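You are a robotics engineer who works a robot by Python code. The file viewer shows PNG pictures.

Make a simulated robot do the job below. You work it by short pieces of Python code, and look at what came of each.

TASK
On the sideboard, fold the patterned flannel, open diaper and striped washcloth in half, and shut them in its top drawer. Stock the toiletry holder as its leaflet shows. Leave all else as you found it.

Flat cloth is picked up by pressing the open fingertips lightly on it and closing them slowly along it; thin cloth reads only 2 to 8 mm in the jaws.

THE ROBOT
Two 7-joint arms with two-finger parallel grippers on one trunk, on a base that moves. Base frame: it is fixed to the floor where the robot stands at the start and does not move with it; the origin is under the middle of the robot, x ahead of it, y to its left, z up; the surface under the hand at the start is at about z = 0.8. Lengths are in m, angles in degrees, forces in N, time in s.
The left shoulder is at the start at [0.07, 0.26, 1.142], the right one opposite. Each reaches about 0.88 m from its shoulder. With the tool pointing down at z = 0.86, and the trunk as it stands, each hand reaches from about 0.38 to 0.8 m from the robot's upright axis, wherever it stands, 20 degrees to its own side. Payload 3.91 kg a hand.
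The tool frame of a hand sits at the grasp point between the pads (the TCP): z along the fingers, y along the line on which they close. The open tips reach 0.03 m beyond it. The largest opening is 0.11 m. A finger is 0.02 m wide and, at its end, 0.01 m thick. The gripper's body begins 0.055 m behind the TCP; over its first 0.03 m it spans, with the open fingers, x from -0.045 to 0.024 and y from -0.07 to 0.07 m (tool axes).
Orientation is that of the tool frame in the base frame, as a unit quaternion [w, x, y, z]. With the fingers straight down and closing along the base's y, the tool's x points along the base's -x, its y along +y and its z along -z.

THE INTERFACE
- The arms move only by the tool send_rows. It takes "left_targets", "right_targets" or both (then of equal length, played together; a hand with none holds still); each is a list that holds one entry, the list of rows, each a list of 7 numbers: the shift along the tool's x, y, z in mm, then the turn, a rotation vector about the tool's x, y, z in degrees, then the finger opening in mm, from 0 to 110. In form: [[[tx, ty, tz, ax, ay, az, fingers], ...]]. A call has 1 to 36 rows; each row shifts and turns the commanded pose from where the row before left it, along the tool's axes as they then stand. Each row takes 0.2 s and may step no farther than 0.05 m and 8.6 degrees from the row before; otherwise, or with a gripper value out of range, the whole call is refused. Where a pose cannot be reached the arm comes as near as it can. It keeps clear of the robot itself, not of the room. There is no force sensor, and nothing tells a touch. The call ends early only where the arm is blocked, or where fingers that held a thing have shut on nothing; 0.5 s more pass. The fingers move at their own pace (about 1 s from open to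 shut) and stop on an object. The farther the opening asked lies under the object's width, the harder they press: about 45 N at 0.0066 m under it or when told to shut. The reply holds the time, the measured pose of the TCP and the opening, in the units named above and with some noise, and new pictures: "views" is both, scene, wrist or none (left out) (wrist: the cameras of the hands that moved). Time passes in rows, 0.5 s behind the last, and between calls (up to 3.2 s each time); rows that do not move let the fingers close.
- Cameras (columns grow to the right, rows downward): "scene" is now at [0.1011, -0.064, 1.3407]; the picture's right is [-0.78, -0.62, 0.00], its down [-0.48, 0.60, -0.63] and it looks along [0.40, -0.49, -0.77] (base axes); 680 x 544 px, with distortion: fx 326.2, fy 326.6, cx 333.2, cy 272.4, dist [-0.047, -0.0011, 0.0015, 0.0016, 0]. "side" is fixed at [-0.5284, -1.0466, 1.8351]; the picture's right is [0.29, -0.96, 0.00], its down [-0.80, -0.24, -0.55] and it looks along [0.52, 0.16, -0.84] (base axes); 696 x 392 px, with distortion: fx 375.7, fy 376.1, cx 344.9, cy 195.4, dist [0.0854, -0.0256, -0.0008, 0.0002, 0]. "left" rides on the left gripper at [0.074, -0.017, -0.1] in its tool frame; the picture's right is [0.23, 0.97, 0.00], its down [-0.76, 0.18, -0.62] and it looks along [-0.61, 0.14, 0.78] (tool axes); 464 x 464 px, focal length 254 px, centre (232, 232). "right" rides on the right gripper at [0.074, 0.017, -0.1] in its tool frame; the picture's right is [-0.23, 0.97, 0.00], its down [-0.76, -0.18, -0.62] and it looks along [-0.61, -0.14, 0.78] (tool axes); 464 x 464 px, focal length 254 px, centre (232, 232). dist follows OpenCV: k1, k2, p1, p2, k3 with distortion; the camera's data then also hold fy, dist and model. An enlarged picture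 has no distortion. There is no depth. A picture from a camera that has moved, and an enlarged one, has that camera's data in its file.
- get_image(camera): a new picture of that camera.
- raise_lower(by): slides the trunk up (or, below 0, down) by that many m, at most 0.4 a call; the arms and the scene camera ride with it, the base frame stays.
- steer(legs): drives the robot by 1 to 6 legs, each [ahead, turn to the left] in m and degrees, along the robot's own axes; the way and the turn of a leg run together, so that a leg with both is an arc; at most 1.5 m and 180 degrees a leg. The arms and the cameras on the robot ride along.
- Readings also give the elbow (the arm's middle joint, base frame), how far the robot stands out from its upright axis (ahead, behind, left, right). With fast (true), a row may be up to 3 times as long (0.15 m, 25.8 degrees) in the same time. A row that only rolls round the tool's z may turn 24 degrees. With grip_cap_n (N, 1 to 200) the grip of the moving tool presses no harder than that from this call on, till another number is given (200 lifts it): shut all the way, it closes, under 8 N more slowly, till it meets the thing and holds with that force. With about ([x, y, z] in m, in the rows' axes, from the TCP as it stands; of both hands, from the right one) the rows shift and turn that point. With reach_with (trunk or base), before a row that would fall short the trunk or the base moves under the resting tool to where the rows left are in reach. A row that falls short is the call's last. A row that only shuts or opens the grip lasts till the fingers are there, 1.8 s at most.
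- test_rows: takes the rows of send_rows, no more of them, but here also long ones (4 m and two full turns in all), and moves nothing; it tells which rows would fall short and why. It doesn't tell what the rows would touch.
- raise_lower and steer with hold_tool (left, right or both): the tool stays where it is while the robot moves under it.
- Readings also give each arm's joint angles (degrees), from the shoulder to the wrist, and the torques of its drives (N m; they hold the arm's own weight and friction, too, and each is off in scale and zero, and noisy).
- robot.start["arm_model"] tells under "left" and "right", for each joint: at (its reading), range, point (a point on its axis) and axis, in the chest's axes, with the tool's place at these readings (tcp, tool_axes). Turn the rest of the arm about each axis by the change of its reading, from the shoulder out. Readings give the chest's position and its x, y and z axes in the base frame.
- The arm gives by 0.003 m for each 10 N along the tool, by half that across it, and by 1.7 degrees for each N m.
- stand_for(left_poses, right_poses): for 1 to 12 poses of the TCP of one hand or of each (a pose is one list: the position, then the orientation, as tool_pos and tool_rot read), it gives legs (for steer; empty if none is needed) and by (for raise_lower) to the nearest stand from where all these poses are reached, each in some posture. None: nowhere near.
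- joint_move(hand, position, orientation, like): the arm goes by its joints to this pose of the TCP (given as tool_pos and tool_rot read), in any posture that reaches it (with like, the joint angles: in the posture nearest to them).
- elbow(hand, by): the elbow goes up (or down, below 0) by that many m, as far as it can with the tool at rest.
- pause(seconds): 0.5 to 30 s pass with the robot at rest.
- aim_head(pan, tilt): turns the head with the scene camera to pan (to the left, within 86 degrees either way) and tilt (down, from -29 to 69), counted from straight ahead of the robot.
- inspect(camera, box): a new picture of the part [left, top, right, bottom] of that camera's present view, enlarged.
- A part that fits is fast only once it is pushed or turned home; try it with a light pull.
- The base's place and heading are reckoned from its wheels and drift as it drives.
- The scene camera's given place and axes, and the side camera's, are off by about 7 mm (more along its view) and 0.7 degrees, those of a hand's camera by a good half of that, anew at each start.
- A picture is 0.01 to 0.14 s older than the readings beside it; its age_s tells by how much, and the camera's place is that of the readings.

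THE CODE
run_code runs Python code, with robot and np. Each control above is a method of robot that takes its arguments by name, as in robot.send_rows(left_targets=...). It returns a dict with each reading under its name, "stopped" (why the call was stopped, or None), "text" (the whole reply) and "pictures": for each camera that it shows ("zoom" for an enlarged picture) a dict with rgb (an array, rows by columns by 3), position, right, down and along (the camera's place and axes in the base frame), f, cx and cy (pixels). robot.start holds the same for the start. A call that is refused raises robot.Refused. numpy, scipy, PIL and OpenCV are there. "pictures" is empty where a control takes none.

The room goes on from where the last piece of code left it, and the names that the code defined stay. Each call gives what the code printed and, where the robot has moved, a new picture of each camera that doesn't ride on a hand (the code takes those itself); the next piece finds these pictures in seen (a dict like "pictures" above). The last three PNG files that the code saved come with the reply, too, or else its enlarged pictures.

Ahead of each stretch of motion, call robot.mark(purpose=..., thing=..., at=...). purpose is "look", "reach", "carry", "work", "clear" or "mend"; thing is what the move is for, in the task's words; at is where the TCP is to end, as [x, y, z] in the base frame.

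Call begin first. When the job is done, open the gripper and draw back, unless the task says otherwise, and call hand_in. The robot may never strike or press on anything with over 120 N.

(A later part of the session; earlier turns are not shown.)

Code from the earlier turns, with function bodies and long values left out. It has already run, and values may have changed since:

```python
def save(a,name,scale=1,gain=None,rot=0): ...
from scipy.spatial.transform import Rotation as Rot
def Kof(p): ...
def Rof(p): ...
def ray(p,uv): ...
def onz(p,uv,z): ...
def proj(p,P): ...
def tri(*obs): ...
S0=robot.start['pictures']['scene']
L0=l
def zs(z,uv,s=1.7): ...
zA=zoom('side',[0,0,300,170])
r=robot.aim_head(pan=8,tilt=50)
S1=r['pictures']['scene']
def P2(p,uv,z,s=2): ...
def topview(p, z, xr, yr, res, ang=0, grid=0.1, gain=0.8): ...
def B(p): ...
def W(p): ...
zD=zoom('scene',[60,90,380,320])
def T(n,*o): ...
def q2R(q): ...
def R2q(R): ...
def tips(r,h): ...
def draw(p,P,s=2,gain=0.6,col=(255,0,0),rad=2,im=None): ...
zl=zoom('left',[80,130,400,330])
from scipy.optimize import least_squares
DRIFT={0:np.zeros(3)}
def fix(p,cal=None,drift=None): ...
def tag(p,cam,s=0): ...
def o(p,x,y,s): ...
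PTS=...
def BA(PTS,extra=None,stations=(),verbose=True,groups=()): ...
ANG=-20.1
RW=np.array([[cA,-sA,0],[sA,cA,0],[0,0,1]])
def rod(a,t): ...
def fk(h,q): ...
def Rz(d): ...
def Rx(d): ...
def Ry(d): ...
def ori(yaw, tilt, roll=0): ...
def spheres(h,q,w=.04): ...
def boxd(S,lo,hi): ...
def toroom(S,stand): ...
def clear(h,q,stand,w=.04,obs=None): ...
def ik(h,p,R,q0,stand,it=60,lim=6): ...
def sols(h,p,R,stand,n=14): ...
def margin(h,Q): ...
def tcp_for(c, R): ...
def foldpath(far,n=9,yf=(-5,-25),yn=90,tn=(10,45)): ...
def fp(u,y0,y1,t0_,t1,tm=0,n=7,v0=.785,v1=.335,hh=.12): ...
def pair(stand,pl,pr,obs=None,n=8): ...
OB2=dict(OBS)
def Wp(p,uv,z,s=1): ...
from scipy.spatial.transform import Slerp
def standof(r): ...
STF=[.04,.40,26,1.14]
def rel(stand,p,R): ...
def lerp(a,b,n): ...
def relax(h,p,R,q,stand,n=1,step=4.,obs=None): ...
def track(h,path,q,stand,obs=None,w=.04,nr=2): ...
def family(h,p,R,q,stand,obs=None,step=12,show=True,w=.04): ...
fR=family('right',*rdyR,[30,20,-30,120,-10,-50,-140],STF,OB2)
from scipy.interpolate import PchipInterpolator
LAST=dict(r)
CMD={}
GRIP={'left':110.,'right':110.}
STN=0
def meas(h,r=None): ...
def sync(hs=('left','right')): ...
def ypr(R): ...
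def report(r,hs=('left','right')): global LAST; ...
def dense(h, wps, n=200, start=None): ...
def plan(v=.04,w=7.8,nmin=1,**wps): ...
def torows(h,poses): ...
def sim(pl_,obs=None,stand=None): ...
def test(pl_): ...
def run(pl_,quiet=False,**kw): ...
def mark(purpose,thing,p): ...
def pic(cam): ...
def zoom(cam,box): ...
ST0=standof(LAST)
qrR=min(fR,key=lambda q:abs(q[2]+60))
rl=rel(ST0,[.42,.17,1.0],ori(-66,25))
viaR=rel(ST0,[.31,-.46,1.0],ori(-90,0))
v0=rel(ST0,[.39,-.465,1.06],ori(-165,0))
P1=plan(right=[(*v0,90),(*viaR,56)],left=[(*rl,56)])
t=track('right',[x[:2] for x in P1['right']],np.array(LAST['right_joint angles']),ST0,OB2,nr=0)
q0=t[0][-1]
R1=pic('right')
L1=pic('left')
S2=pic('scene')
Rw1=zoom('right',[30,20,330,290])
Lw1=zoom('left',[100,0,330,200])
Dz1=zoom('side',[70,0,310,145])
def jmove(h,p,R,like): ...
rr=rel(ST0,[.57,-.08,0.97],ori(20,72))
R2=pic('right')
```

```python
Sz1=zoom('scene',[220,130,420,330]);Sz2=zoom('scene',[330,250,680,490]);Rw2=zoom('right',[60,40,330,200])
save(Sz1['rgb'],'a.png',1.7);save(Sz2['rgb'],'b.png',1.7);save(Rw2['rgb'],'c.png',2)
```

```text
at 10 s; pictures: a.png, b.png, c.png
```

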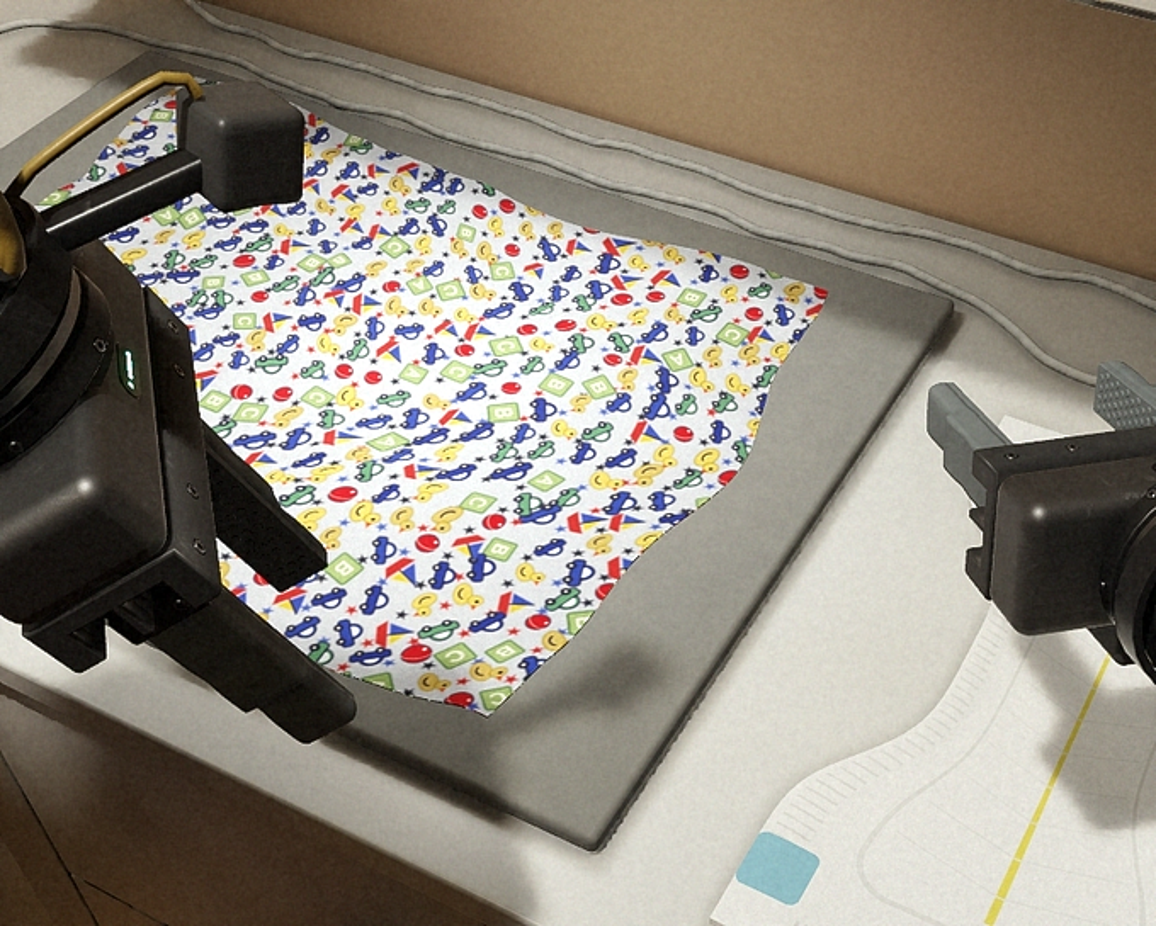

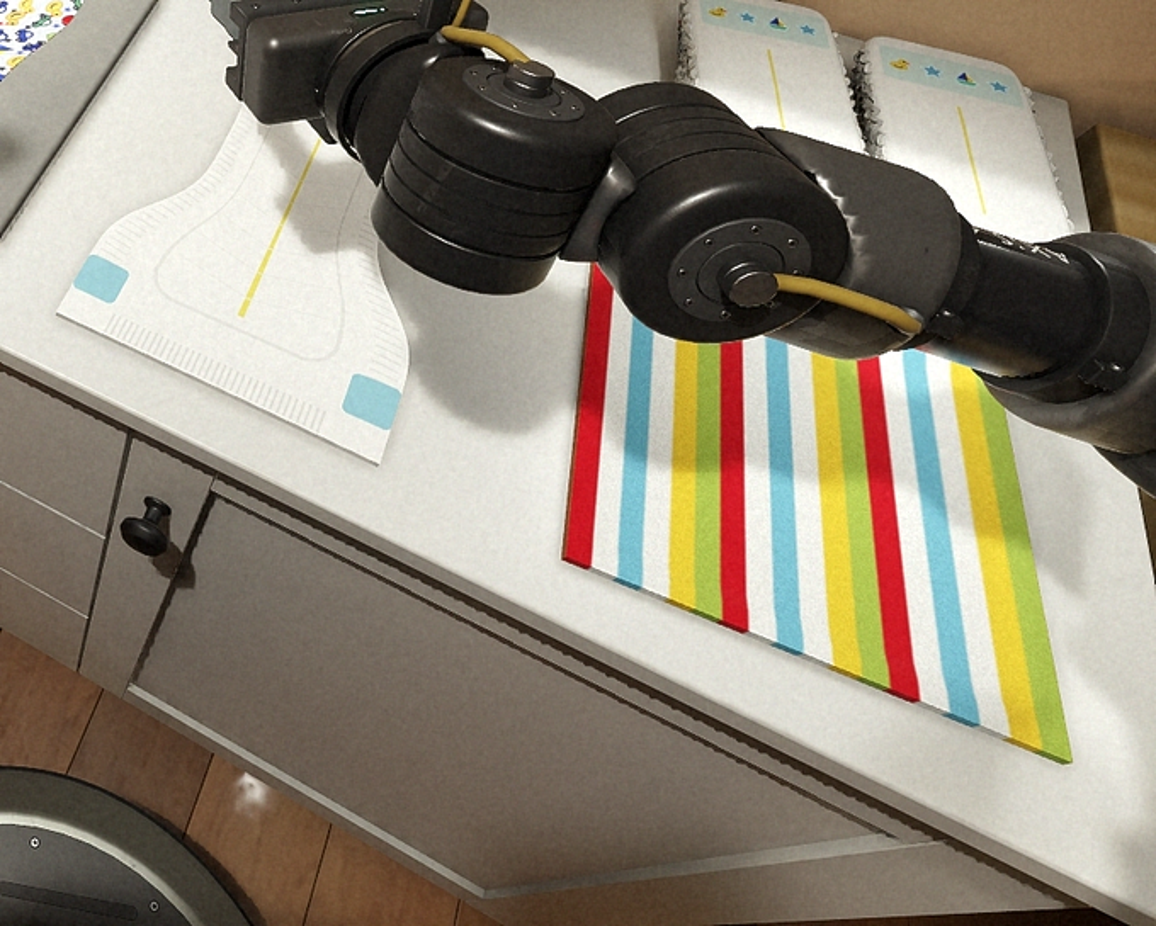

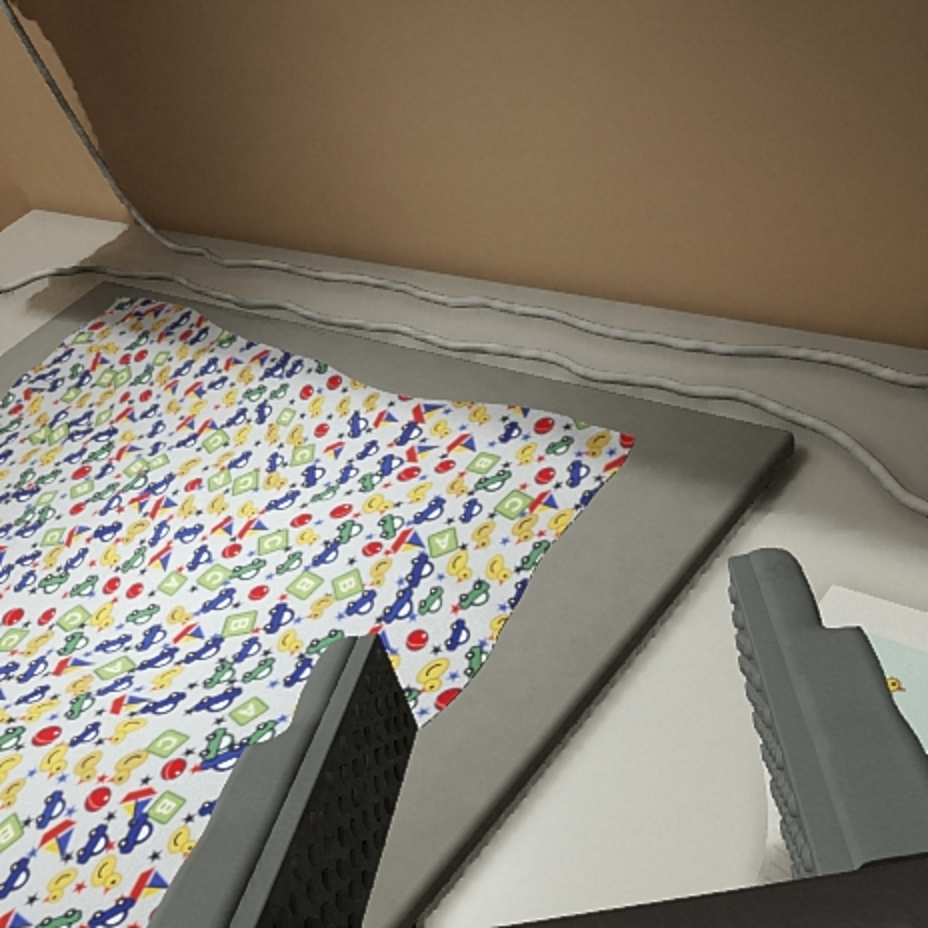

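```python
PTS['wNL']=[o(S0,597,660,2),o(zA,802,440,1.7),o(L0,47,141,1.7),o(Sz2,563,556,1.7),o(Rw1,1267-742,615,1.6),o(Dz1,785,606,2)]
PTS['wFL']+=[o(Rw1,923-742,602,1.6)]
PTS['wFR']+=[o(Rw1,784-742,212,1.6),o(Dz1,1221,538,2)]
PTS['wNR']=[o(S0,775,554,2),o(Dz1,1025,728,2),o(Sz2,1072,759,1.7),o(Rw1,1304-742,241,1.6)]
PTS['dNR']=[o(S0,493,710,2),o(Dz1,695,545,2),o(zl,78,149,1.6),o(Sz2,378,463,1.7)]
PTS['dNL']=[o(zl,377,320,1.6),o(Sz2,56,312,1.7),o(Lw1,559,266,1.6)]
PTS['dFR']+=[o(Rw1,754-742,669,1.6)]
PTS['dFL']=[o(Sz1,1004,416,1.7),o(Rw2,832,587,2)]
PTS['flNR']=[o(Sz1,491,714,1.7),o(zl,491,444,1.6),o(Lw1,194,379,1.6)]
PTS['flFR']=[o(Sz1,828,290,1.7),o(Rw2,635,436,2)]
PTS['flFL']=[o(zD,660,275,1.7),o(Rw2,121,298,2)]
PTS['matNR']=[o(Sz1,594,846,1.7),o(Lw1,413,346,1.6),o(zl,443,367,1.6)]
PTS['matFR']=[o(Sz1,950,301,1.7),o(Rw2,790,435,2)]
PTS['sbFL']=[o(zD,485,167,1.7),o(Rw2,34,210,2)]
PTS['sbNR']=[o(Rw1,1445-742,108,1.6),o(zA,982,592,1.7)]
PTS['b1']=[o(Sz1,738,271,1.7),o(Rw2,543,426,2),o(Dz1,598,49,2)][:2]
PTS['b2']=[o(Sz1,683,434,1.7),o(Rw2,417,640,2)]
PTS['b3']=[o(Sz1,427,544,1.7),o(Rw2,97,799,2)]
PTS['b4']=[o(Sz1,538,621,1.7),o(Lw1,56,232,1.6)]
PTS['b5']=[o(Sz1,415,653,1.7),o(Lw1,51,421,1.6)]
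PTS['kR']=[o(S0,441,859,2),o(Sz2,144,536,1.7),o(zl,301,112,1.6),o(Dz1,621,664,2),o(Lw1,686,326,1.6)]
MID=[]
GR=[(['wNL','wFL','wFR','wNR'],.001),(['dNR','dNL','dFR','dFL'],.001),(['sbFL','sbNR','sbFR'],.001),(['matNL','matNR','matFR'],.001),(['k1','kR','kL'],.003)]
XP=BA(PTS,groups=GR)
```

```text
wNL [ 0.4039 -0.12    0.8023] [1.4 0.9 0.5 0.4 0.9 0.3]
wFL [ 0.6243 -0.1038  0.8028] [0.8 0.2 0.7 1.1 0.6 0.9]
wFR [ 0.6398 -0.324   0.8034] [0.8 0.2 0.2 0.9 0.4 0.3]
wNR [ 0.4209 -0.3402  0.8045] [1.3 0.3 0.6 0.3]
dNR [ 0.4065 -0.0215  0.8019] [0.4 0.8 0.4 0.1]
dNL [0.4055 0.1784 0.8022] [0.9 0.7 0.1]
dFR [ 0.757  -0.0201  0.802 ] [0.6 0.5 1.4 0.2]
shelf [ 0.6174 -0.5999  1.1173] [0.6 0.2]
balm [ 0.8176 -0.4669  0.8724] [0.3 0.1]
k1 [0.3617 0.3609 0.6548] [0.6 1.7 0.5]
k2 [0.3607 0.363  0.4151] [0.8 0.6 0.2 0.5]
k3 [0.3603 0.362  0.178 ] [0.8 0.5 0.6 0.4]
kR [0.3593 0.0808 0.6583] [2.  2.1 0.4 0.7 1.2]
kL [0.3575 0.6352 0.6551] [0.4 0.3]
matNL [0.4112 0.8407 0.802 ] [0.5 0.3 1.5]
ironpad [0.4278 0.8942 0.8005] [0.5 1.1]
flNR [0.4423 0.3093 0.8146] [2.6 1.2 1.4]
sbFR [ 0.9232 -0.3896  0.7978] [1.8 0.3 0.7]
dFL [0.7573 0.1802 0.8015] [0.4 0.3]
flFR [0.7987 0.3046 0.813 ] [0.5 0.4]
flFL [0.8075 0.7785 0.8123] [0.2 0.1]
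matNR [0.4117 0.2379 0.8031] [1.1 0.2 1.5]
matFR [0.8356 0.2428 0.8029] [0.2 0.2]
sbFL [0.9123 1.107  0.7961] [0.2 0.4]
sbNR [ 0.3735 -0.3922  0.7962] [0.1 0.4]
b1 [0.794  0.36   0.8094] [0.1 0.1]
b2 [0.6537 0.3225 0.8082] [0.2 0.2]
b3 [0.5212 0.3953 0.8085] [0.3 0.3]
b4 [0.5026 0.3201 0.8105] [0.5 0.3]
b5 [0.4577 0.3587 0.8119] [0.3 0.2]
tip [1.2765 1.7013]
tip [0.7225 0.2441]
tip [-0.9175  0.6529]
tip [-1.8327  1.1426]
tip [ 0.5    -0.8631]
tip [ 0.0278 -0.8492]
tip [-0.3975 -0.0485]
tip [0.0827 0.8411]
scene [0.4709 0.4487 0.5574] [2.334  0.7157 3.4267]
side [-0.2218 -0.3179 -0.3642] [  0.1953  -1.9302 -10.9759]
left [ 0.0285 -0.3577  0.1642] [-2.512  -2.883  -4.2675]
right [-0.0147  0.2079  0.3017] [5.7926 3.8563 2.2529]
finger [0.0094 0.0276] {}
at 10 s; pictures: none, as the robot has not moved
```

```python
def drive(legs,**kw):
    global STN
    r=robot.steer(legs=[[float(a),float(b)] for a,b in legs],**kw);STN+=1
    globals()['LAST']=r;sync();report(r);return tag(r['pictures']['scene'],'scene',STN)
mark('reach','patterned flannel',[.76,.73,.86])
S4=drive([[-.06,58]])
save(S4['rgb'],'a.png',2,.8)
```

```text
t 12.8 stopped None stand [-0.037 -0.044 79.8    1.14 ]
  left [-0.1294  0.3997  1.0001] [14.1 25.1  0.2] err [0. 0. 0.] 0.0 grip 0.055 
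     q [112.6  45.1 -95.9 137.1 -62.7   6.1 -59.1] elb [-0.48  0.38  1.25] chest 0.146 
     tq [16.02, -2.52, 7.25, -3.44, 0.69, -0.3, 0.0]
  right [0.1437 0.5029 0.97  ] [99.6 72.   0.3] err [0. 0. 0.] 0.0 grip 0.0569 
     q [  62.    34.3  -77.6  126.8   -5.4  -72.8 -101.3] elb [0.47 0.23 0.99] shelf 0.111 
     tq [18.61, 2.13, 8.45, 3.46, 1.25, 0.26, 0.05]
at 13 s; pictures: scene, side, a.png
```

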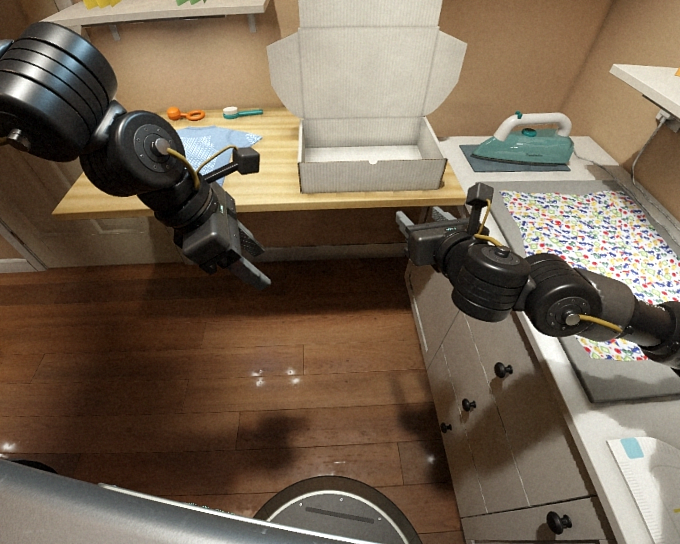

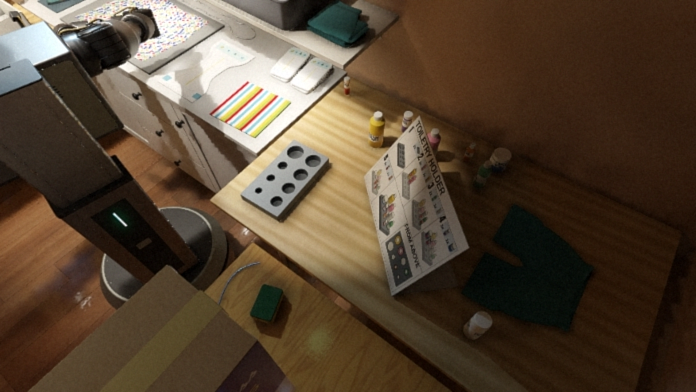

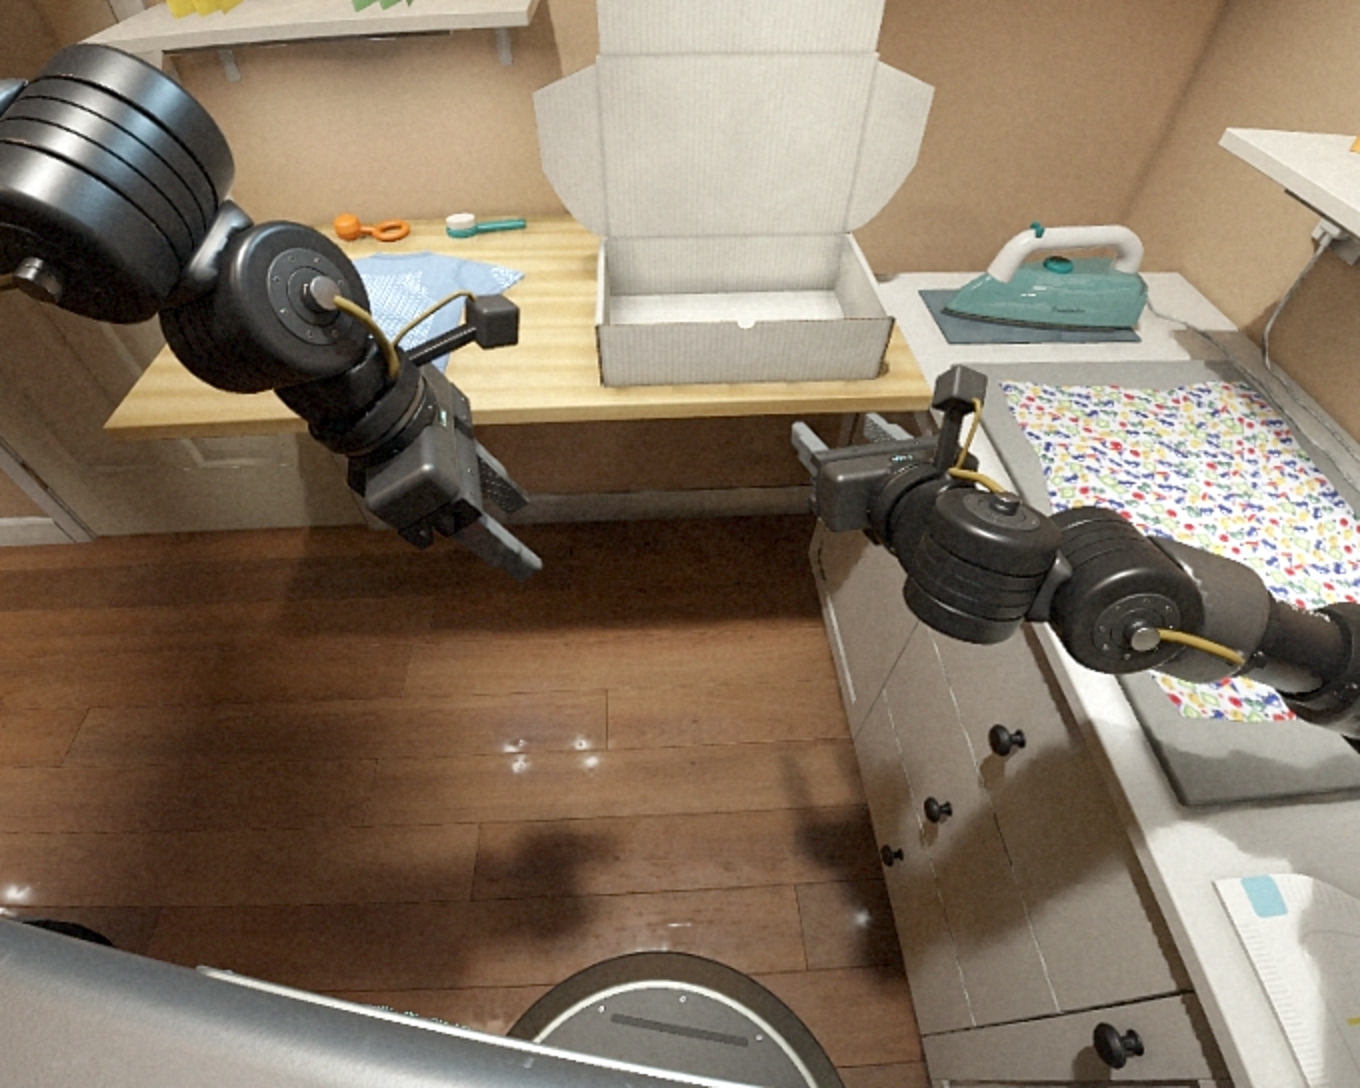

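```python
def TF(n,*obs):
    X,e=tri(*[(fix(p),uv) for p,uv in obs]);print(n,W(X),e);return W(X)
TF('ltab corner',o(S4,934,395,2),o(zD,243,586,1.7))
TF('box FR top',o(S4,893,317,2),o(zD,27,525,1.7),o(zA,112,71,1.7))
TF('box FR bot',o(S4,880,377,2),o(zD,120,630,1.7))
TF('shelf FL',o(S4,1227,129,2),o(S2,134,57,1))
TF('knob1',o(S4,1003,739,2),*PTS['k1'])
for z in(.8,.83,.85):print(z,Wp(S4,(934,395),z,2),Wp(S4,(104,428),z,2),Wp(S4,(603,386),z,2),Wp(S4,(880,377),z,2),'lid hinge',Wp(S4,(850,233),z+.08,2),Wp(S4,(604,237),z+.08,2),Wp(S4,(893,317),z+.08,2))
def onu(p,uv,k,val,s=1):
    o_,v=ray(fix(p),((uv[0]+.5)/s-.5,(uv[1]+.5)/s-.5));o_=W(o_);v=W(v);return o_+v*(val-o_[k])/v[k]
print('shelf FL',onu(S4,(1227,129),0,.617,2),onu(S4,(1221,144),0,.617,2),onu(S2,(134,57),0,.617))
print('drawer edges',onu(S4,(1192,992),0,.39,2),onu(S4,(1062,1011),0,.39,2),onu(S4,(916,623),0,.39,2),onu(S1,(746,740),0,.39,2),onu(S1,(726,803),0,.39,2),onu(S1,(420,639),0,.39,2),onu(S1,(371,548),0,.39,2))
```

```text
ltab corner [0.3752 0.8255 0.7674] [0.0011, 0.0011]
box FR top [0.2995 0.8582 0.8717] [0.002, 0.0043, 0.0037]
box FR bot [0.2998 0.8485 0.78  ] [0.0027, 0.0027]
shelf FL [0.6855 0.942  1.083 ] [0.0024, 0.0024]
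knob1 [0.368  0.3742 0.6326] [0.0019, 0.0027, 0.0032, 0.0007]
0.8 [0.3532 0.785  0.8   ] [-0.7533  0.7569  0.8   ] [-0.0894  0.8142  0.8   ] [0.2897 0.8256 0.8   ] lid hinge [0.2869 1.0864 0.88  ] [-0.0925  1.0805  0.88  ] [0.2919 0.8453 0.88  ]
0.83 [0.3322 0.7462 0.83  ] [-0.7126  0.7197  0.83  ] [-0.0857  0.7737  0.83  ] [0.2722 0.7845 0.83  ] lid hinge [0.2666 1.021  0.91  ] [-0.0879  1.0155  0.91  ] [0.2713 0.7957 0.91  ]
0.85 [0.3182 0.7203 0.85  ] [-0.6854  0.6949  0.85  ] [-0.0832  0.7468  0.85  ] [0.2606 0.7571 0.85  ] lid hinge [0.2531 0.9774 0.93  ] [-0.0849  0.9722  0.93  ] [0.2576 0.7627 0.93  ]
shelf FL [0.617  0.86   1.1098] [0.617  0.8569 1.095 ] [0.617  0.8335 1.1121]
drawer edges [0.39   0.1173 0.7415] [0.39   0.1207 0.5252] [0.39   0.6431 0.4605] [0.39   0.1125 0.719 ] [0.39   0.1188 0.5193] [0.39   0.6242 0.5034] [0.39   0.6218 0.7194]
at 13 s; pictures: none, as the robot has not moved
```

```python
def fitdrift(obs,s,prior=None):
    def res(d):
        return np.concatenate([proj(fix(p,None,{s:d}),XP[n] if isinstance(n,str) else n)[0]-uv for n,(p,uv) in obs])
    sol=least_squares(res,np.zeros(3),loss='soft_l1');DRIFT[s]=sol.x;print('drift',sol.x[:2],np.degrees(sol.x[2]),'res',sol.fun.round(1))
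def true_stand(r=None):
    r=r or LAST;d=DRIFT.get(STN,np.zeros(3));c=W(Rz(np.degrees(d[2]))@np.array(r['chest position'])+[d[0],d[1],0]);return [c[0],c[1],r['robot x, y, heading'][2]+np.degrees(d[2])-ANG,c[2]]
fitdrift([('k1',o(S4,1001,739,2)),('k2',o(S4,933,809,2)),('k3',o(S4,888,855,2)),('kR',o(S4,1111,1045,2)),('dNL',o(S4,1213,881,2)),('matNR',o(S4,1181,800,2)),('flNR',o(S4,1181,716,2)),('matNL',o(S4,949,365,2)),('sbFL',o(S4,1180,273,2)),('ironpad',o(S4,947,342,2))],1)
print(true_stand())
```

```text
drift [ 0.001  -0.0005] -1.0449083562422898 res [ 0.2 -0.2 -0.7 -0.7 -0.7 -0.6  0.4  0.5 -0.5 -0.5  0.5  1.3 -0.1 -0.8  0.6  0.3 -1.9  1.3  1.   1.4]
[np.float64(-0.036915724537294366), np.float64(-0.04350653984678163), np.float64(78.75509164375771), np.float64(1.1405)]
at 13 s; pictures: none, as the robot has not moved
```

```python
def DZ():
    d=DRIFT.get(STN,np.zeros(3));return Rz(np.degrees(d[2])),np.array([d[0],d[1],0])
def meas(h,r=None):
    r=r or LAST;Z,d=DZ();return W(Z@np.array(r[h+'_tool_pos'])+d),RW.T@Z@q2R(r[h+'_tool_rot'])
def toB(p):Z,d=DZ();return Z.T@(B(p)-d)
def standof(r):return [float(x) for x in true_stand(r)]
def mark(purpose,thing,p): robot.mark(purpose=purpose,thing=thing,at=[round(float(x),3) for x in toB(p)])
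def jmove(h,p,R,like):
    r=robot.joint_move(hand=h,position=[float(x) for x in toB(p)],orientation=R2q(DZ()[0].T@RW@R),like=[float(x) for x in like]);CMD[h]=(np.array(p),R);report(r,[h]);return r
def newstation(r):
    global STN,LAST
    STN+=1;DRIFT[STN]=DRIFT[STN-1].copy();LAST=r;sync()
def drive(legs,**kw):
    r=robot.steer(legs=[[float(a),float(b)] for a,b in legs],**kw);newstation(r);report(r);return tag(r['pictures']['scene'],'scene',STN)
def head(pan,tilt):
    r=robot.aim_head(pan=pan,tilt=tilt);globals()['LAST']=r;return tag(r['pictures']['scene'],'scene',STN)
def fitdrift(obs,s=None):
    s=STN if s is None else s
    def res(d):
        return np.concatenate([proj(fix(p,None,{s:d}),XP[n] if isinstance(n,str) else n)[0]-uv for n,(p,uv) in obs])
    Z0,d0=DZ();sol=least_squares(res,DRIFT[s],loss='soft_l1',x_scale=.01);DRIFT[s]=sol.x
    if s==STN:
        Z1,d1=DZ()
        for h in CMD:CMD[h]=(W(Z1@Z0.T@(B(CMD[h][0])-d0)+d1),RW.T@Z1@Z0.T@RW@CMD[h][1])
    print('drift',sol.x[:2],np.degrees(sol.x[2]),'res',sol.fun.round(1),'stand',np.round(standof(LAST),3))
def spheres(h,q,w=.04):
    p,R,P,A=fk(h,q);S=[]
    for a,b,r in ((P[1],P[3],(.07,.075,.055,.065,.075)),(P[3],P[4],(.075,.055,.055,.068)),(P[4],P[5],(.068,.066)),(P[5],p-R[:,2]*.11,(.06,.05,.045))):
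        for t,rr in zip(np.linspace(0,1,len(r)),r):S.append([*(a+(b-a)*t),rr])
    for y in(-.05,0,.05):S.append([*(p+R@np.array([-.012,y,-.085])),.036])
    S.append([*(p+R@np.array([.085,-.017 if h=='left' else .017,-.108])),.026])
    for s in(-1,1):S.append([*(p+R@np.array([0,s*(w/2+.012),-.035])),.016])
    return np.array(S)
OB2.update({'side':([.372,-.39,0],[.93,1.12,.8]),'ltab':([-.76,.78,.75],[.36,1.4,.80]),'lbox':([-.1,.82,.8],[.3,1.1,.885]),'lid':([-.2,1.05,.88],[.42,1.3,1.3]),'shelf':([.615,-.605,1.093],[.94,.86,1.35])})
S5=drive([[.45,3],[0,-56]])
save(S5['rgb'],'a.png',2,.8)
```

```text
t 27.0 stopped None stand [ 0.038  0.396 25.455  1.14 ]
  left [0.3428 0.7313 1.0004] [-40.1  25.1   0.1] err [0. 0. 0.] 0.0 grip 0.055 
     q [112.6  45.  -95.8 137.1 -62.8   6.2 -59.1] elb [0.1  1.   1.25] lid -0.024 
     tq [15.44, -2.59, 7.17, -2.96, 0.7, -0.21, -0.04]
  right [0.5866 0.571  0.9703] [45.7 72.   0.3] err [0. 0. 0.] 0.0 grip 0.0569 
     q [  62.    34.3  -77.5  126.8   -5.8  -72.8 -101. ] elb [0.56 0.16 0.99] shelf 0.041 
     tq [19.25, 1.79, 8.11, 3.19, 1.33, 0.25, 0.03]
at 27 s; pictures: scene, side, a.png
```

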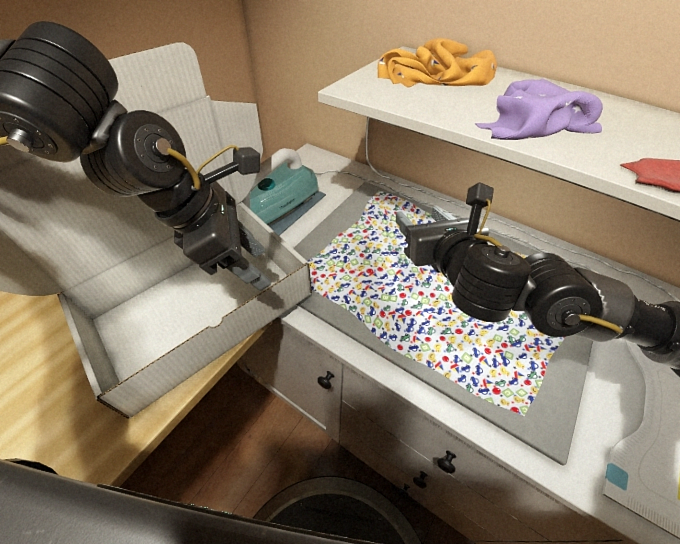

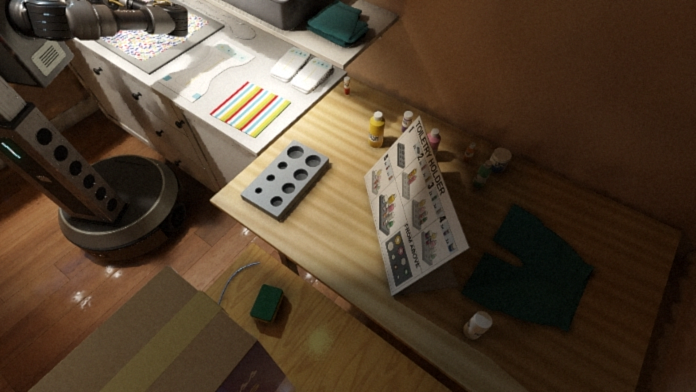

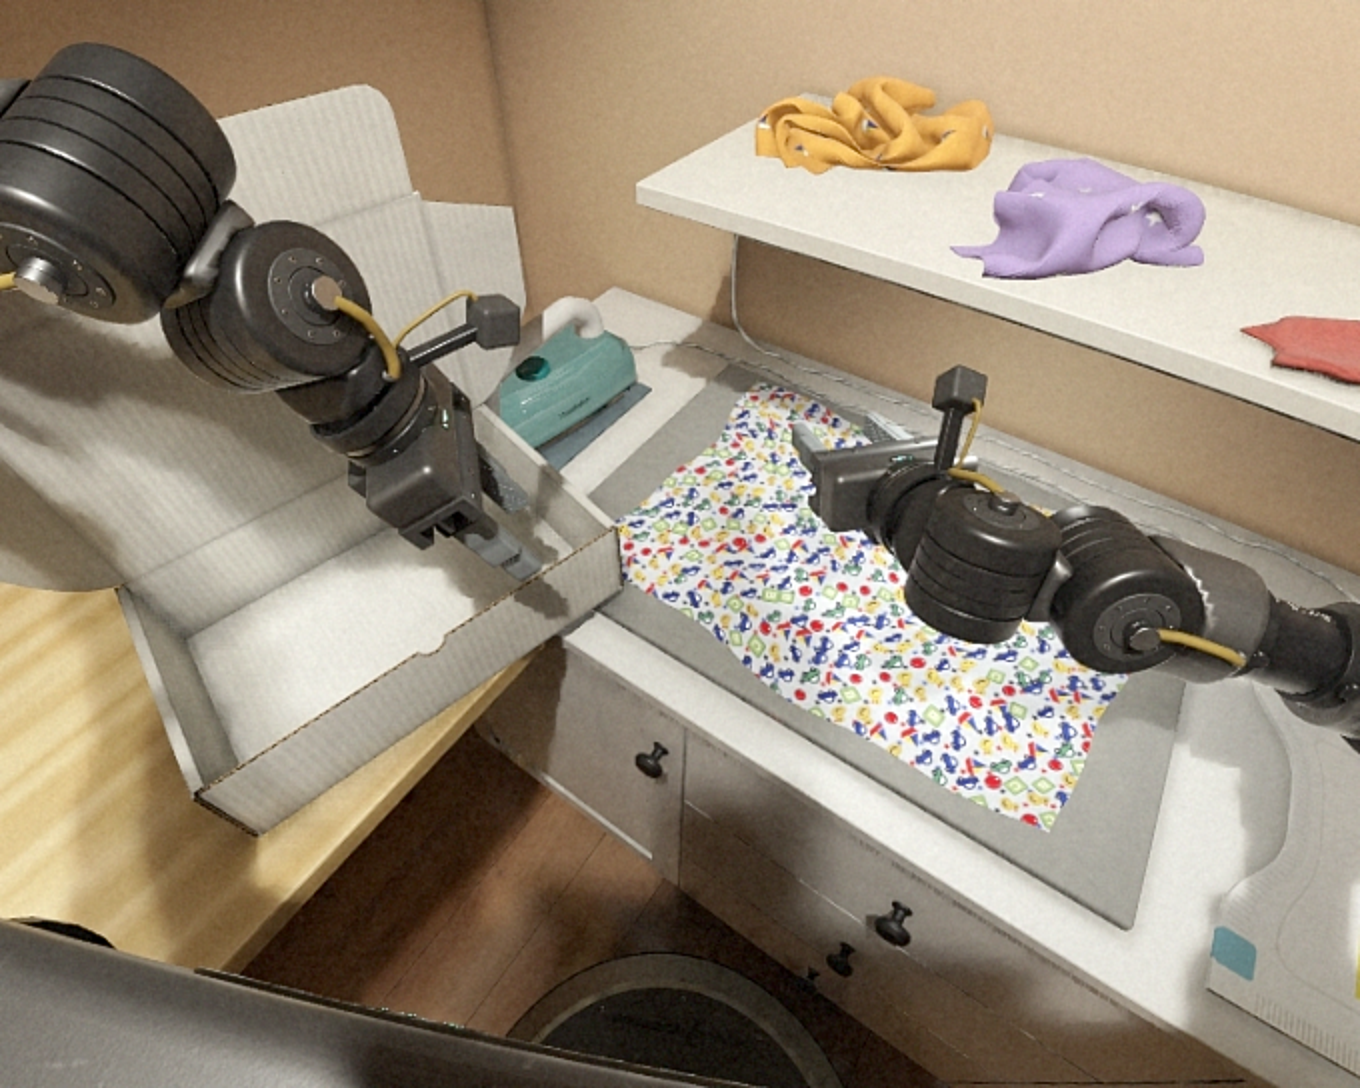

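```python
fitdrift([('k1',o(S5,889,931,2)),('k2',o(S5,837,965,2)),('kL',o(S5,649,764,2)),('dNL',o(S5,1207,988,2)),('matNR',o(S5,1128,926,2)),('flNR',o(S5,1047,831,2)),('flFL',o(S5,757,386,2)),('sbFL',o(S5,614,287,2))])
TF('ltab corner',o(S4,934,395,2),o(zD,243,586,1.7))
TF('shelf FL',o(S4,1227,129,2),o(S5,637,184,2))
print('before: FR top',TF('',o(S4,893,317,2),o(zD,27,525,1.7),o(zA,112,71,1.7)),TF('FR bot',o(S4,880,377,2),o(zD,120,630,1.7)))
for z in(.79,):
    print('before bot',Wp(S4,(603,386),z,2),Wp(S4,(880,377),z,2),'top',Wp(S4,(596,325),z+.09,2),Wp(S4,(893,317),z+.09,2),'hinge',Wp(S4,(604,237),z+.09,2),Wp(S4,(850,233),z+.09,2))
    print('now bot',Wp(S5,(258,836),z,2),Wp(S5,(623,587),z,2),'top',Wp(S5,(193,797),z+.09,2),Wp(S5,(619,528),z+.09,2),'hinge',Wp(S5,(117,588),z+.09,2),Wp(S5,(480,408),z+.09,2))
    print('table edge',Wp(S5,(216,968),z,2),Wp(S5,(520,668),z,2))
L2=pic('left');R3=pic('right');Sz3=zoom('scene',[0,0,340,440]);Dz2=zoom('side',[0,0,200,112])
save(np.hstack([L2['rgb'],R3['rgb']]),'a.png',1.6,.7);save(Sz3['rgb'],'b.png',2,.8);save(Dz2['rgb'],'c.png',1.6,.7)
```

```text
drift [0.0086 0.0022] -0.41747255529488086 res [ 0.9 -2.4 -0.6 -2.  -0.1  0.8 -0.2 -0.6 -1.1  1.6  1.   1.4  0.9 -1.  -0.5  1.1] stand [ 0.04   0.402 26.083  1.14 ]
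ltab corner [0.3477 0.7413 0.8287] [0.0001, 0.0001]
shelf FL [0.6058 0.8159 1.1197] [0.0002, 0.0002]
 [0.2846 0.7856 0.9111] [0.0017, 0.0013, 0.001]
FR bot [0.2808 0.7634 0.8393] [0.002, 0.002]
before: FR top [0.2846 0.7856 0.9111] [0.2808 0.7634 0.8393]
before bot [-0.0745  0.8291  0.79  ] [0.3118 0.8337 0.79  ] top [-0.077   0.8358  0.88  ] [0.3084 0.8397 0.88  ] hinge [-0.0717  1.0818  0.88  ] [0.3078 1.0808 0.88  ]
now bot [0.0836 0.8273 0.79  ] [0.4545 0.7349 0.79  ] top [0.0825 0.8306 0.88  ] [0.4569 0.7355 0.88  ] hinge [0.1413 1.0645 0.88  ] [0.5085 0.9714 0.88  ]
table edge [0.0079 0.7711 0.79  ] [0.3233 0.7574 0.79  ]
at 27 s; pictures: a.png, b.png, c.png
```

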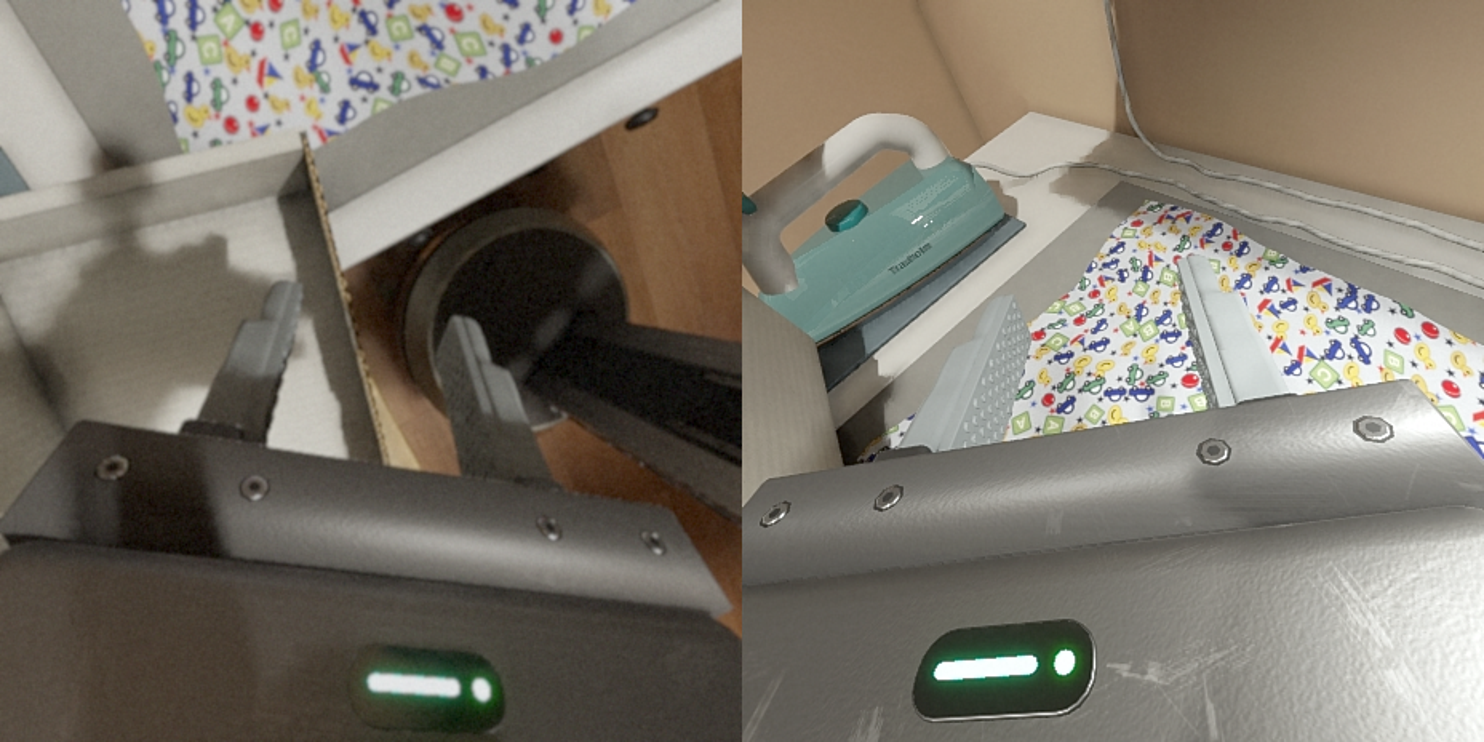

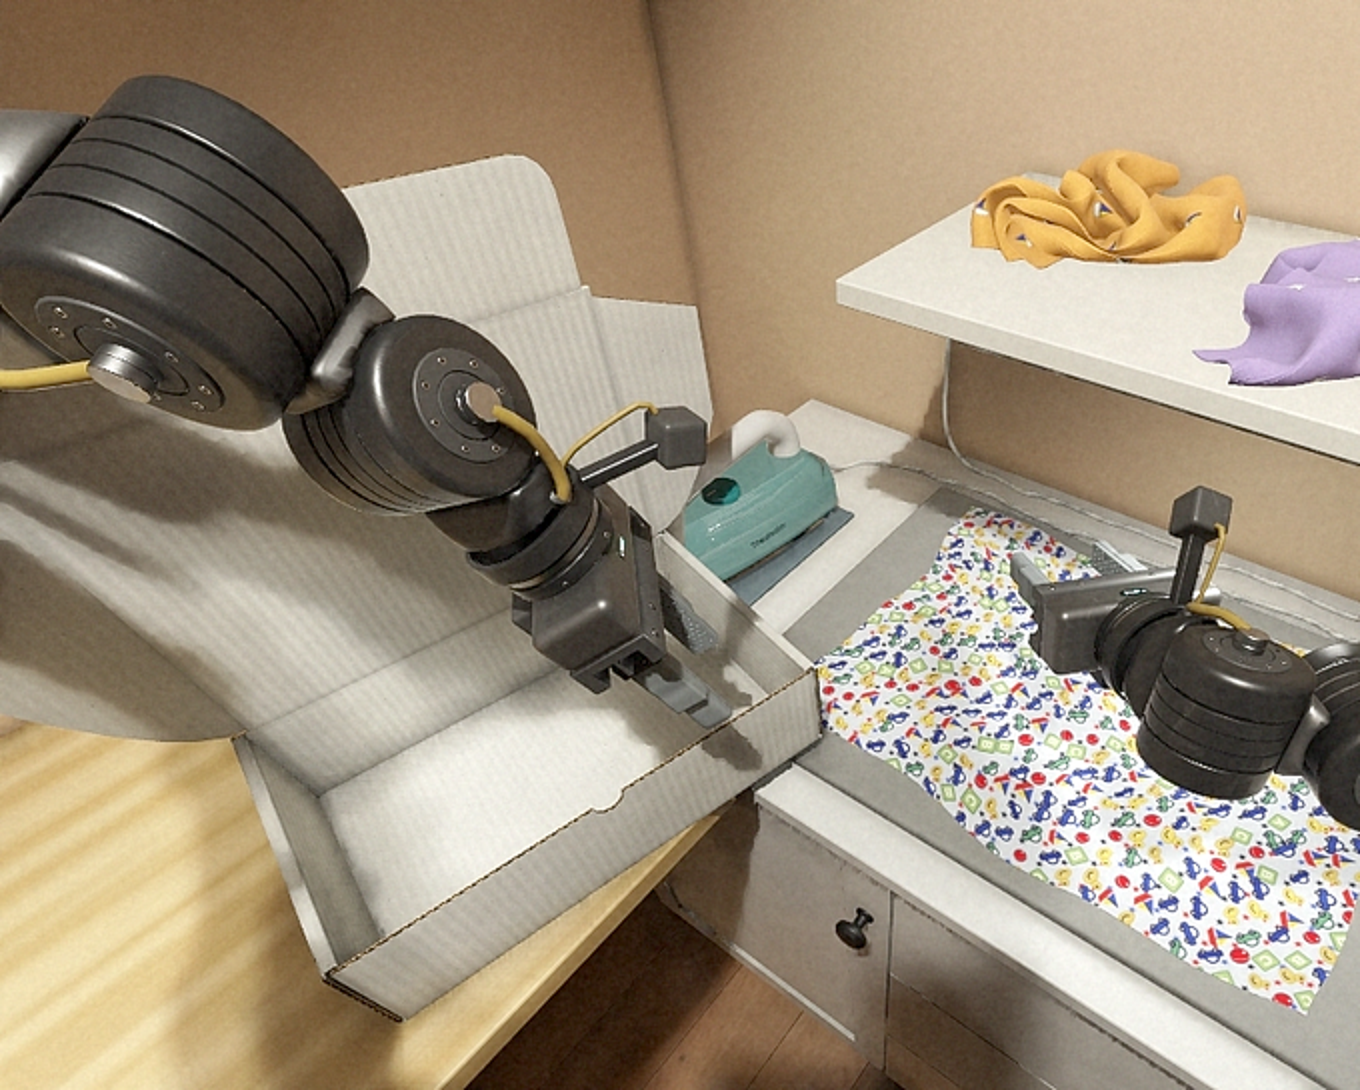

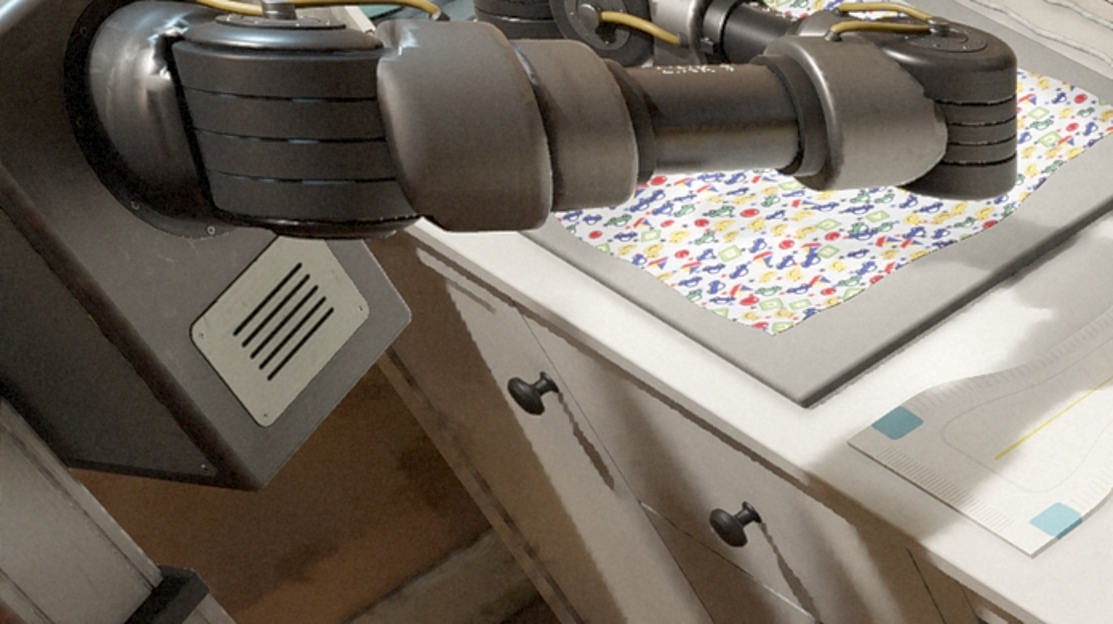

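```python
c=TF('FR top now',o(Sz3,817,668,2),o(L2,304,140,1.6))
zt=c[2]
for zt in(.905,.91,.915):
  print(zt,'now top FL,FR,BL,BR',*[Wp(Sz3,uv,zt,2)[:2] for uv in((326,975),(817,668),(232,738),(658,533))])
  print('   before',*[Wp(S4,uv,zt,2)[:2] for uv in((596,325),(893,317),(604,237),(850,233))])
zt=.91
FLn=Wp(Sz3,(326,975),zt,2);FRn=Wp(Sz3,(817,668),zt,2);BLn=Wp(Sz3,(232,738),zt,2);BRn=Wp(Sz3,(658,533),zt,2)
ex=(FRn-FLn)/np.linalg.norm(FRn-FLn);print('angle',np.degrees(np.arctan2(ex[1],ex[0])))
def onplane(p,uv,P0,n,s=1):
    o_,v=ray(fix(p),((uv[0]+.5)/s-.5,(uv[1]+.5)/s-.5));o_=W(o_);v=W(v);return o_+v*((P0-o_)@n)/(v@n)
ey=np.array([-ex[1],ex[0],0])
print('bottom FL',onplane(Sz3,(401,1020),FLn,ey,2),'FR',onplane(Sz3,(822,738),FLn,ey,2))
for n,uv in(('lid top R',(588,288)),('flap top R',(545,165))):
    P=onplane(Sz3,uv,BRn,ex,2);print(n,P,'rel',(P-BRn)@ey,P[2]-zt)
BRb=Wp(S4,(850,233),zt,2);BLb=Wp(S4,(604,237),zt,2)
for n,uv,Q in(('lid top R',(877,53),BRb),('lid top L',(598,56),BLb)):
    P=onplane(S4,uv,Q,np.array([1.,0,0]),2);print('before',n,P,'rel',P-Q)
print('flap tips',Wp(S4,(534,93),1.11,2),Wp(S4,(935,88),1.11,2),Wp(Sz3,(697,306),1.11,2))
sd=standof(LAST);OB2.update({'ltab':([-.76,.735,.78],[.355,1.4,.835]),'lbox':([.08,.69,.83],[.48,1.02,.915]),'lid':([.05,.95,.9],[.56,1.15,1.22])})
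family('left',*meas('left'),np.array(LAST['left_joint angles']),sd,OB2,step=10);
```

```text
FR top now [0.4336 0.7193 0.9129] [0.0029, 0.0029]
0.905 now top FL,FR,BL,BR [0.0884 0.8116] [0.4417 0.723 ] [0.1415 1.0326] [0.4898 0.9494]
   before [-0.0739  0.7951] [0.2905 0.7987] [-0.0689  1.0277] [0.2899 1.0267]
0.91 now top FL,FR,BL,BR [0.0892 0.8077] [0.4384 0.72  ] [0.1416 1.0261] [0.4859 0.9439]
   before [-0.0733  0.7869] [0.2869 0.7906] [-0.0683  1.0168] [0.2863 1.0159]
0.915 now top FL,FR,BL,BR [0.0899 0.8037] [0.4351 0.7171] [0.1418 1.0196] [0.482  0.9383]
   before [-0.0726  0.7788] [0.2833 0.7824] [-0.0677  1.006 ] [0.2827 1.005 ]
angle -14.086043175319219
bottom FL [0.0883 0.8079 0.8215] FR [0.4373 0.7203 0.8174]
lid top R [0.4863 0.9456 1.124 ] rel 0.0017379872101336302 0.21401851360451574
flap top R [0.4897 0.9591 1.1939] rel 0.015675550209520384 0.2839433734971789
before lid top R [0.2863 1.0546 1.1235] rel [0.     0.0388 0.2135]
before lid top L [-0.0683  1.1909  1.0914] rel [0.     0.1741 0.1814]
flap tips [-0.1333  0.9528  1.11  ] [0.3338 0.9601 1.11  ] [0.5322 0.8878 1.11  ]
    [ 98.  44. -74. 138. -78.   7. -58.] elb [0.14 1.01 1.19] m 6 lid -0.105
    [103.  45. -81. 137. -73.   7. -58.] elb [0.13 1.01 1.21] m 7 lid -0.085
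    [108.  45. -89. 137. -68.   6. -59.] elb [0.12 1.01 1.23] m 7 lid -0.066
    [113.  45. -96. 137. -63.   6. -59.] elb [0.12 1.01 1.25] m 7 lid -0.046
    [ 117.   45. -103.  137.  -58.    6.  -59.] elb [0.11 1.   1.27] m 7 lid -0.028
    [ 122.   44. -110.  137.  -53.    6.  -59.] elb [0.11 0.99 1.29] m 7 lid -0.016
    [ 127.   42. -117.  137.  -47.    5.  -60.] elb [0.11 0.99 1.31] m 7 lid -0.001
    [ 131.   40. -124.  137.  -42.    5.  -60.] elb [0.11 0.98 1.33] m 7 lid 0.015
    [ 135.   38. -131.  137.  -36.    5.  -60.] elb [0.11 0.96 1.35] m 7 lid 0.033
    [ 139.   35. -137.  137.  -30.    5.  -61.] elb [0.11 0.95 1.37] m 7 lid 0.051
    [ 142.   32. -144.  137.  -24.    4.  -61.] elb [0.11 0.93 1.39] m 3 lid 0.067
at 27 s; pictures: none, as the robot has not moved
```

```python
BOX0=(np.array([.287,.790]),0.3);BOX1=(np.array([.437,.720]),-14.1)   # front right corner, angle
def lidpts(bx):
    P=[[x,.228+(z-.91)*.05,z] for x in np.linspace(-.36,0,13) for z in np.linspace(.91,1.205,11)]
    P+=[[s*t*.06-(.36 if s<0 else 0),.235-t*.07,z] for s in(-1,1) for t in(.33,.66,1) for z in np.linspace(.94,1.12,7)]
    return np.array(P)@Rz(bx[1]).T+[bx[0][0],bx[0][1],0]
def liddist(S,bx): return (np.linalg.norm(S[:,None,:3]-lidpts(bx)[None],axis=2)-S[:,None,3]).min()
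def boxpose(s,z,tilt=0):
    c=BOX1[0]+(BOX0[0]-BOX1[0])*s;a=BOX1[1]+(BOX0[1]-BOX1[1])*s
    return np.array([*c,z])+Rz(a)@[-.004,.045,0],ori(a-90,tilt),(c,a)
q0=family('left',*meas('left'),np.array(LAST['left_joint angles']),sd,OB2,step=10,show=False)[8]
for tilt in(0,-10):
  path=lerp(meas('left'),boxpose(0,.97,tilt)[:2],8)+[boxpose(0,.93,tilt)[:2]]+[boxpose(s,.905,tilt)[:2] for s in np.linspace(0,1,6)]+[boxpose(1,.97,tilt)[:2]]
  t=track('left',path,q0,sd,OB2,nr=0)
  if t is None:print('fail');continue
  bs=[BOX1]*9+[boxpose(s,0)[2] for s in np.linspace(0,1,6)]+[BOX0]
  for q,S,b in zip(t[0],t[2],bs):print(q.round(),S[4,:3].round(2),round(liddist(S,b),3),round(boxd(S,*OB2['shelf']).min(),3))
```

```text
[ 135.   38. -131.  137.  -36.    5.  -60.] [0.11 0.96 1.35] 0.094 0.213
[ 134.   35. -131.  132.  -37.   10.  -71.] [0.12 0.95 1.35] 0.097 0.198
[ 132.   31. -131.  127.  -38.   14.  -81.] [0.14 0.94 1.35] 0.103 0.185
[ 132.   28. -132.  122.  -39.   18.  -91.] [0.16 0.93 1.35] 0.103 0.166
[ 131.   23. -133.  117.  -40.   22. -101.] [0.19 0.91 1.36] 0.087 0.144
[ 130.   19. -134.  113.  -42.   25. -111.] [0.21 0.89 1.36] 0.077 0.123
[ 130.   15. -136.  108.  -43.   27. -121.] [0.22 0.86 1.36] 0.072 0.105
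[ 129.   10. -138.  104.  -43.   29. -131.] [0.24 0.84 1.36] 0.073 0.089
[ 125.    9. -139.  104.  -42.   24. -130.] [0.26 0.85 1.34] 0.07 0.105
[ 122.    9. -140.  104.  -41.   21. -130.] [0.27 0.85 1.32] 0.07 0.105
[ 123.   13. -141.  111.  -41.   18. -127.] [0.25 0.87 1.33] 0.07 0.137
[ 125.   17. -142.  117.  -42.   14. -125.] [0.23 0.89 1.33] 0.07 0.169
[ 127.   22. -143.  122.  -42.   11. -122.] [0.21 0.91 1.33] 0.07 0.202
[ 128.   26. -145.  127.  -43.    8. -121.] [0.18 0.93 1.34] 0.07 0.234
[ 129.   32. -145.  132.  -46.    6. -120.] [0.15 0.95 1.33] 0.07 0.265
[ 139.   33. -143.  132.  -49.   16. -119.] [0.11 0.94 1.37] 0.073 0.249
[ 135.   38. -131.  137.  -36.    5.  -60.] [0.11 0.96 1.35] 0.094 0.213
[ 134.   34. -131.  132.  -38.    9.  -70.] [0.13 0.95 1.35] 0.103 0.197
[ 133.   29. -131.  127.  -40.   13.  -79.] [0.15 0.93 1.36] 0.114 0.184
[ 133.   24. -132.  123.  -41.   17.  -89.] [0.17 0.91 1.37] 0.106 0.166
[ 132.   20. -133.  118.  -43.   19.  -99.] [0.2  0.89 1.37] 0.093 0.144
[ 132.   15. -134.  114.  -45.   21. -108.] [0.22 0.86 1.37] 0.086 0.124
[ 131.   10. -136.  111.  -46.   22. -117.] [0.24 0.84 1.37] 0.084 0.107
[ 131.    5. -138.  107.  -47.   22. -127.] [0.25 0.81 1.37] 0.088 0.093
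[ 126.    4. -139.  107.  -46.   17. -126.] [0.27 0.81 1.35] 0.089 0.109
[ 123.    4. -140.  107.  -45.   15. -125.] [0.28 0.81 1.33] 0.088 0.113
[ 125.    7. -141.  113.  -46.   11. -122.] [0.27 0.83 1.34] 0.088 0.144
[ 126.   11. -142.  119.  -46.    8. -118.] [0.25 0.85 1.34] 0.088 0.174
[ 127.   14. -143.  125.  -46.    5. -115.] [0.23 0.87 1.35] 0.088 0.205
[ 128.   18. -145.  130.  -47.    2. -113.] [0.21 0.89 1.35] 0.088 0.234
[ 129.   23. -145.  135.  -50.   -0. -111.] [0.19 0.92 1.34] 0.088 0.264
[ 139.   25. -143.  136.  -52.   11. -112.] [0.15 0.9  1.39] 0.088 0.249
at 27 s; pictures: none, as the robot has not moved
```

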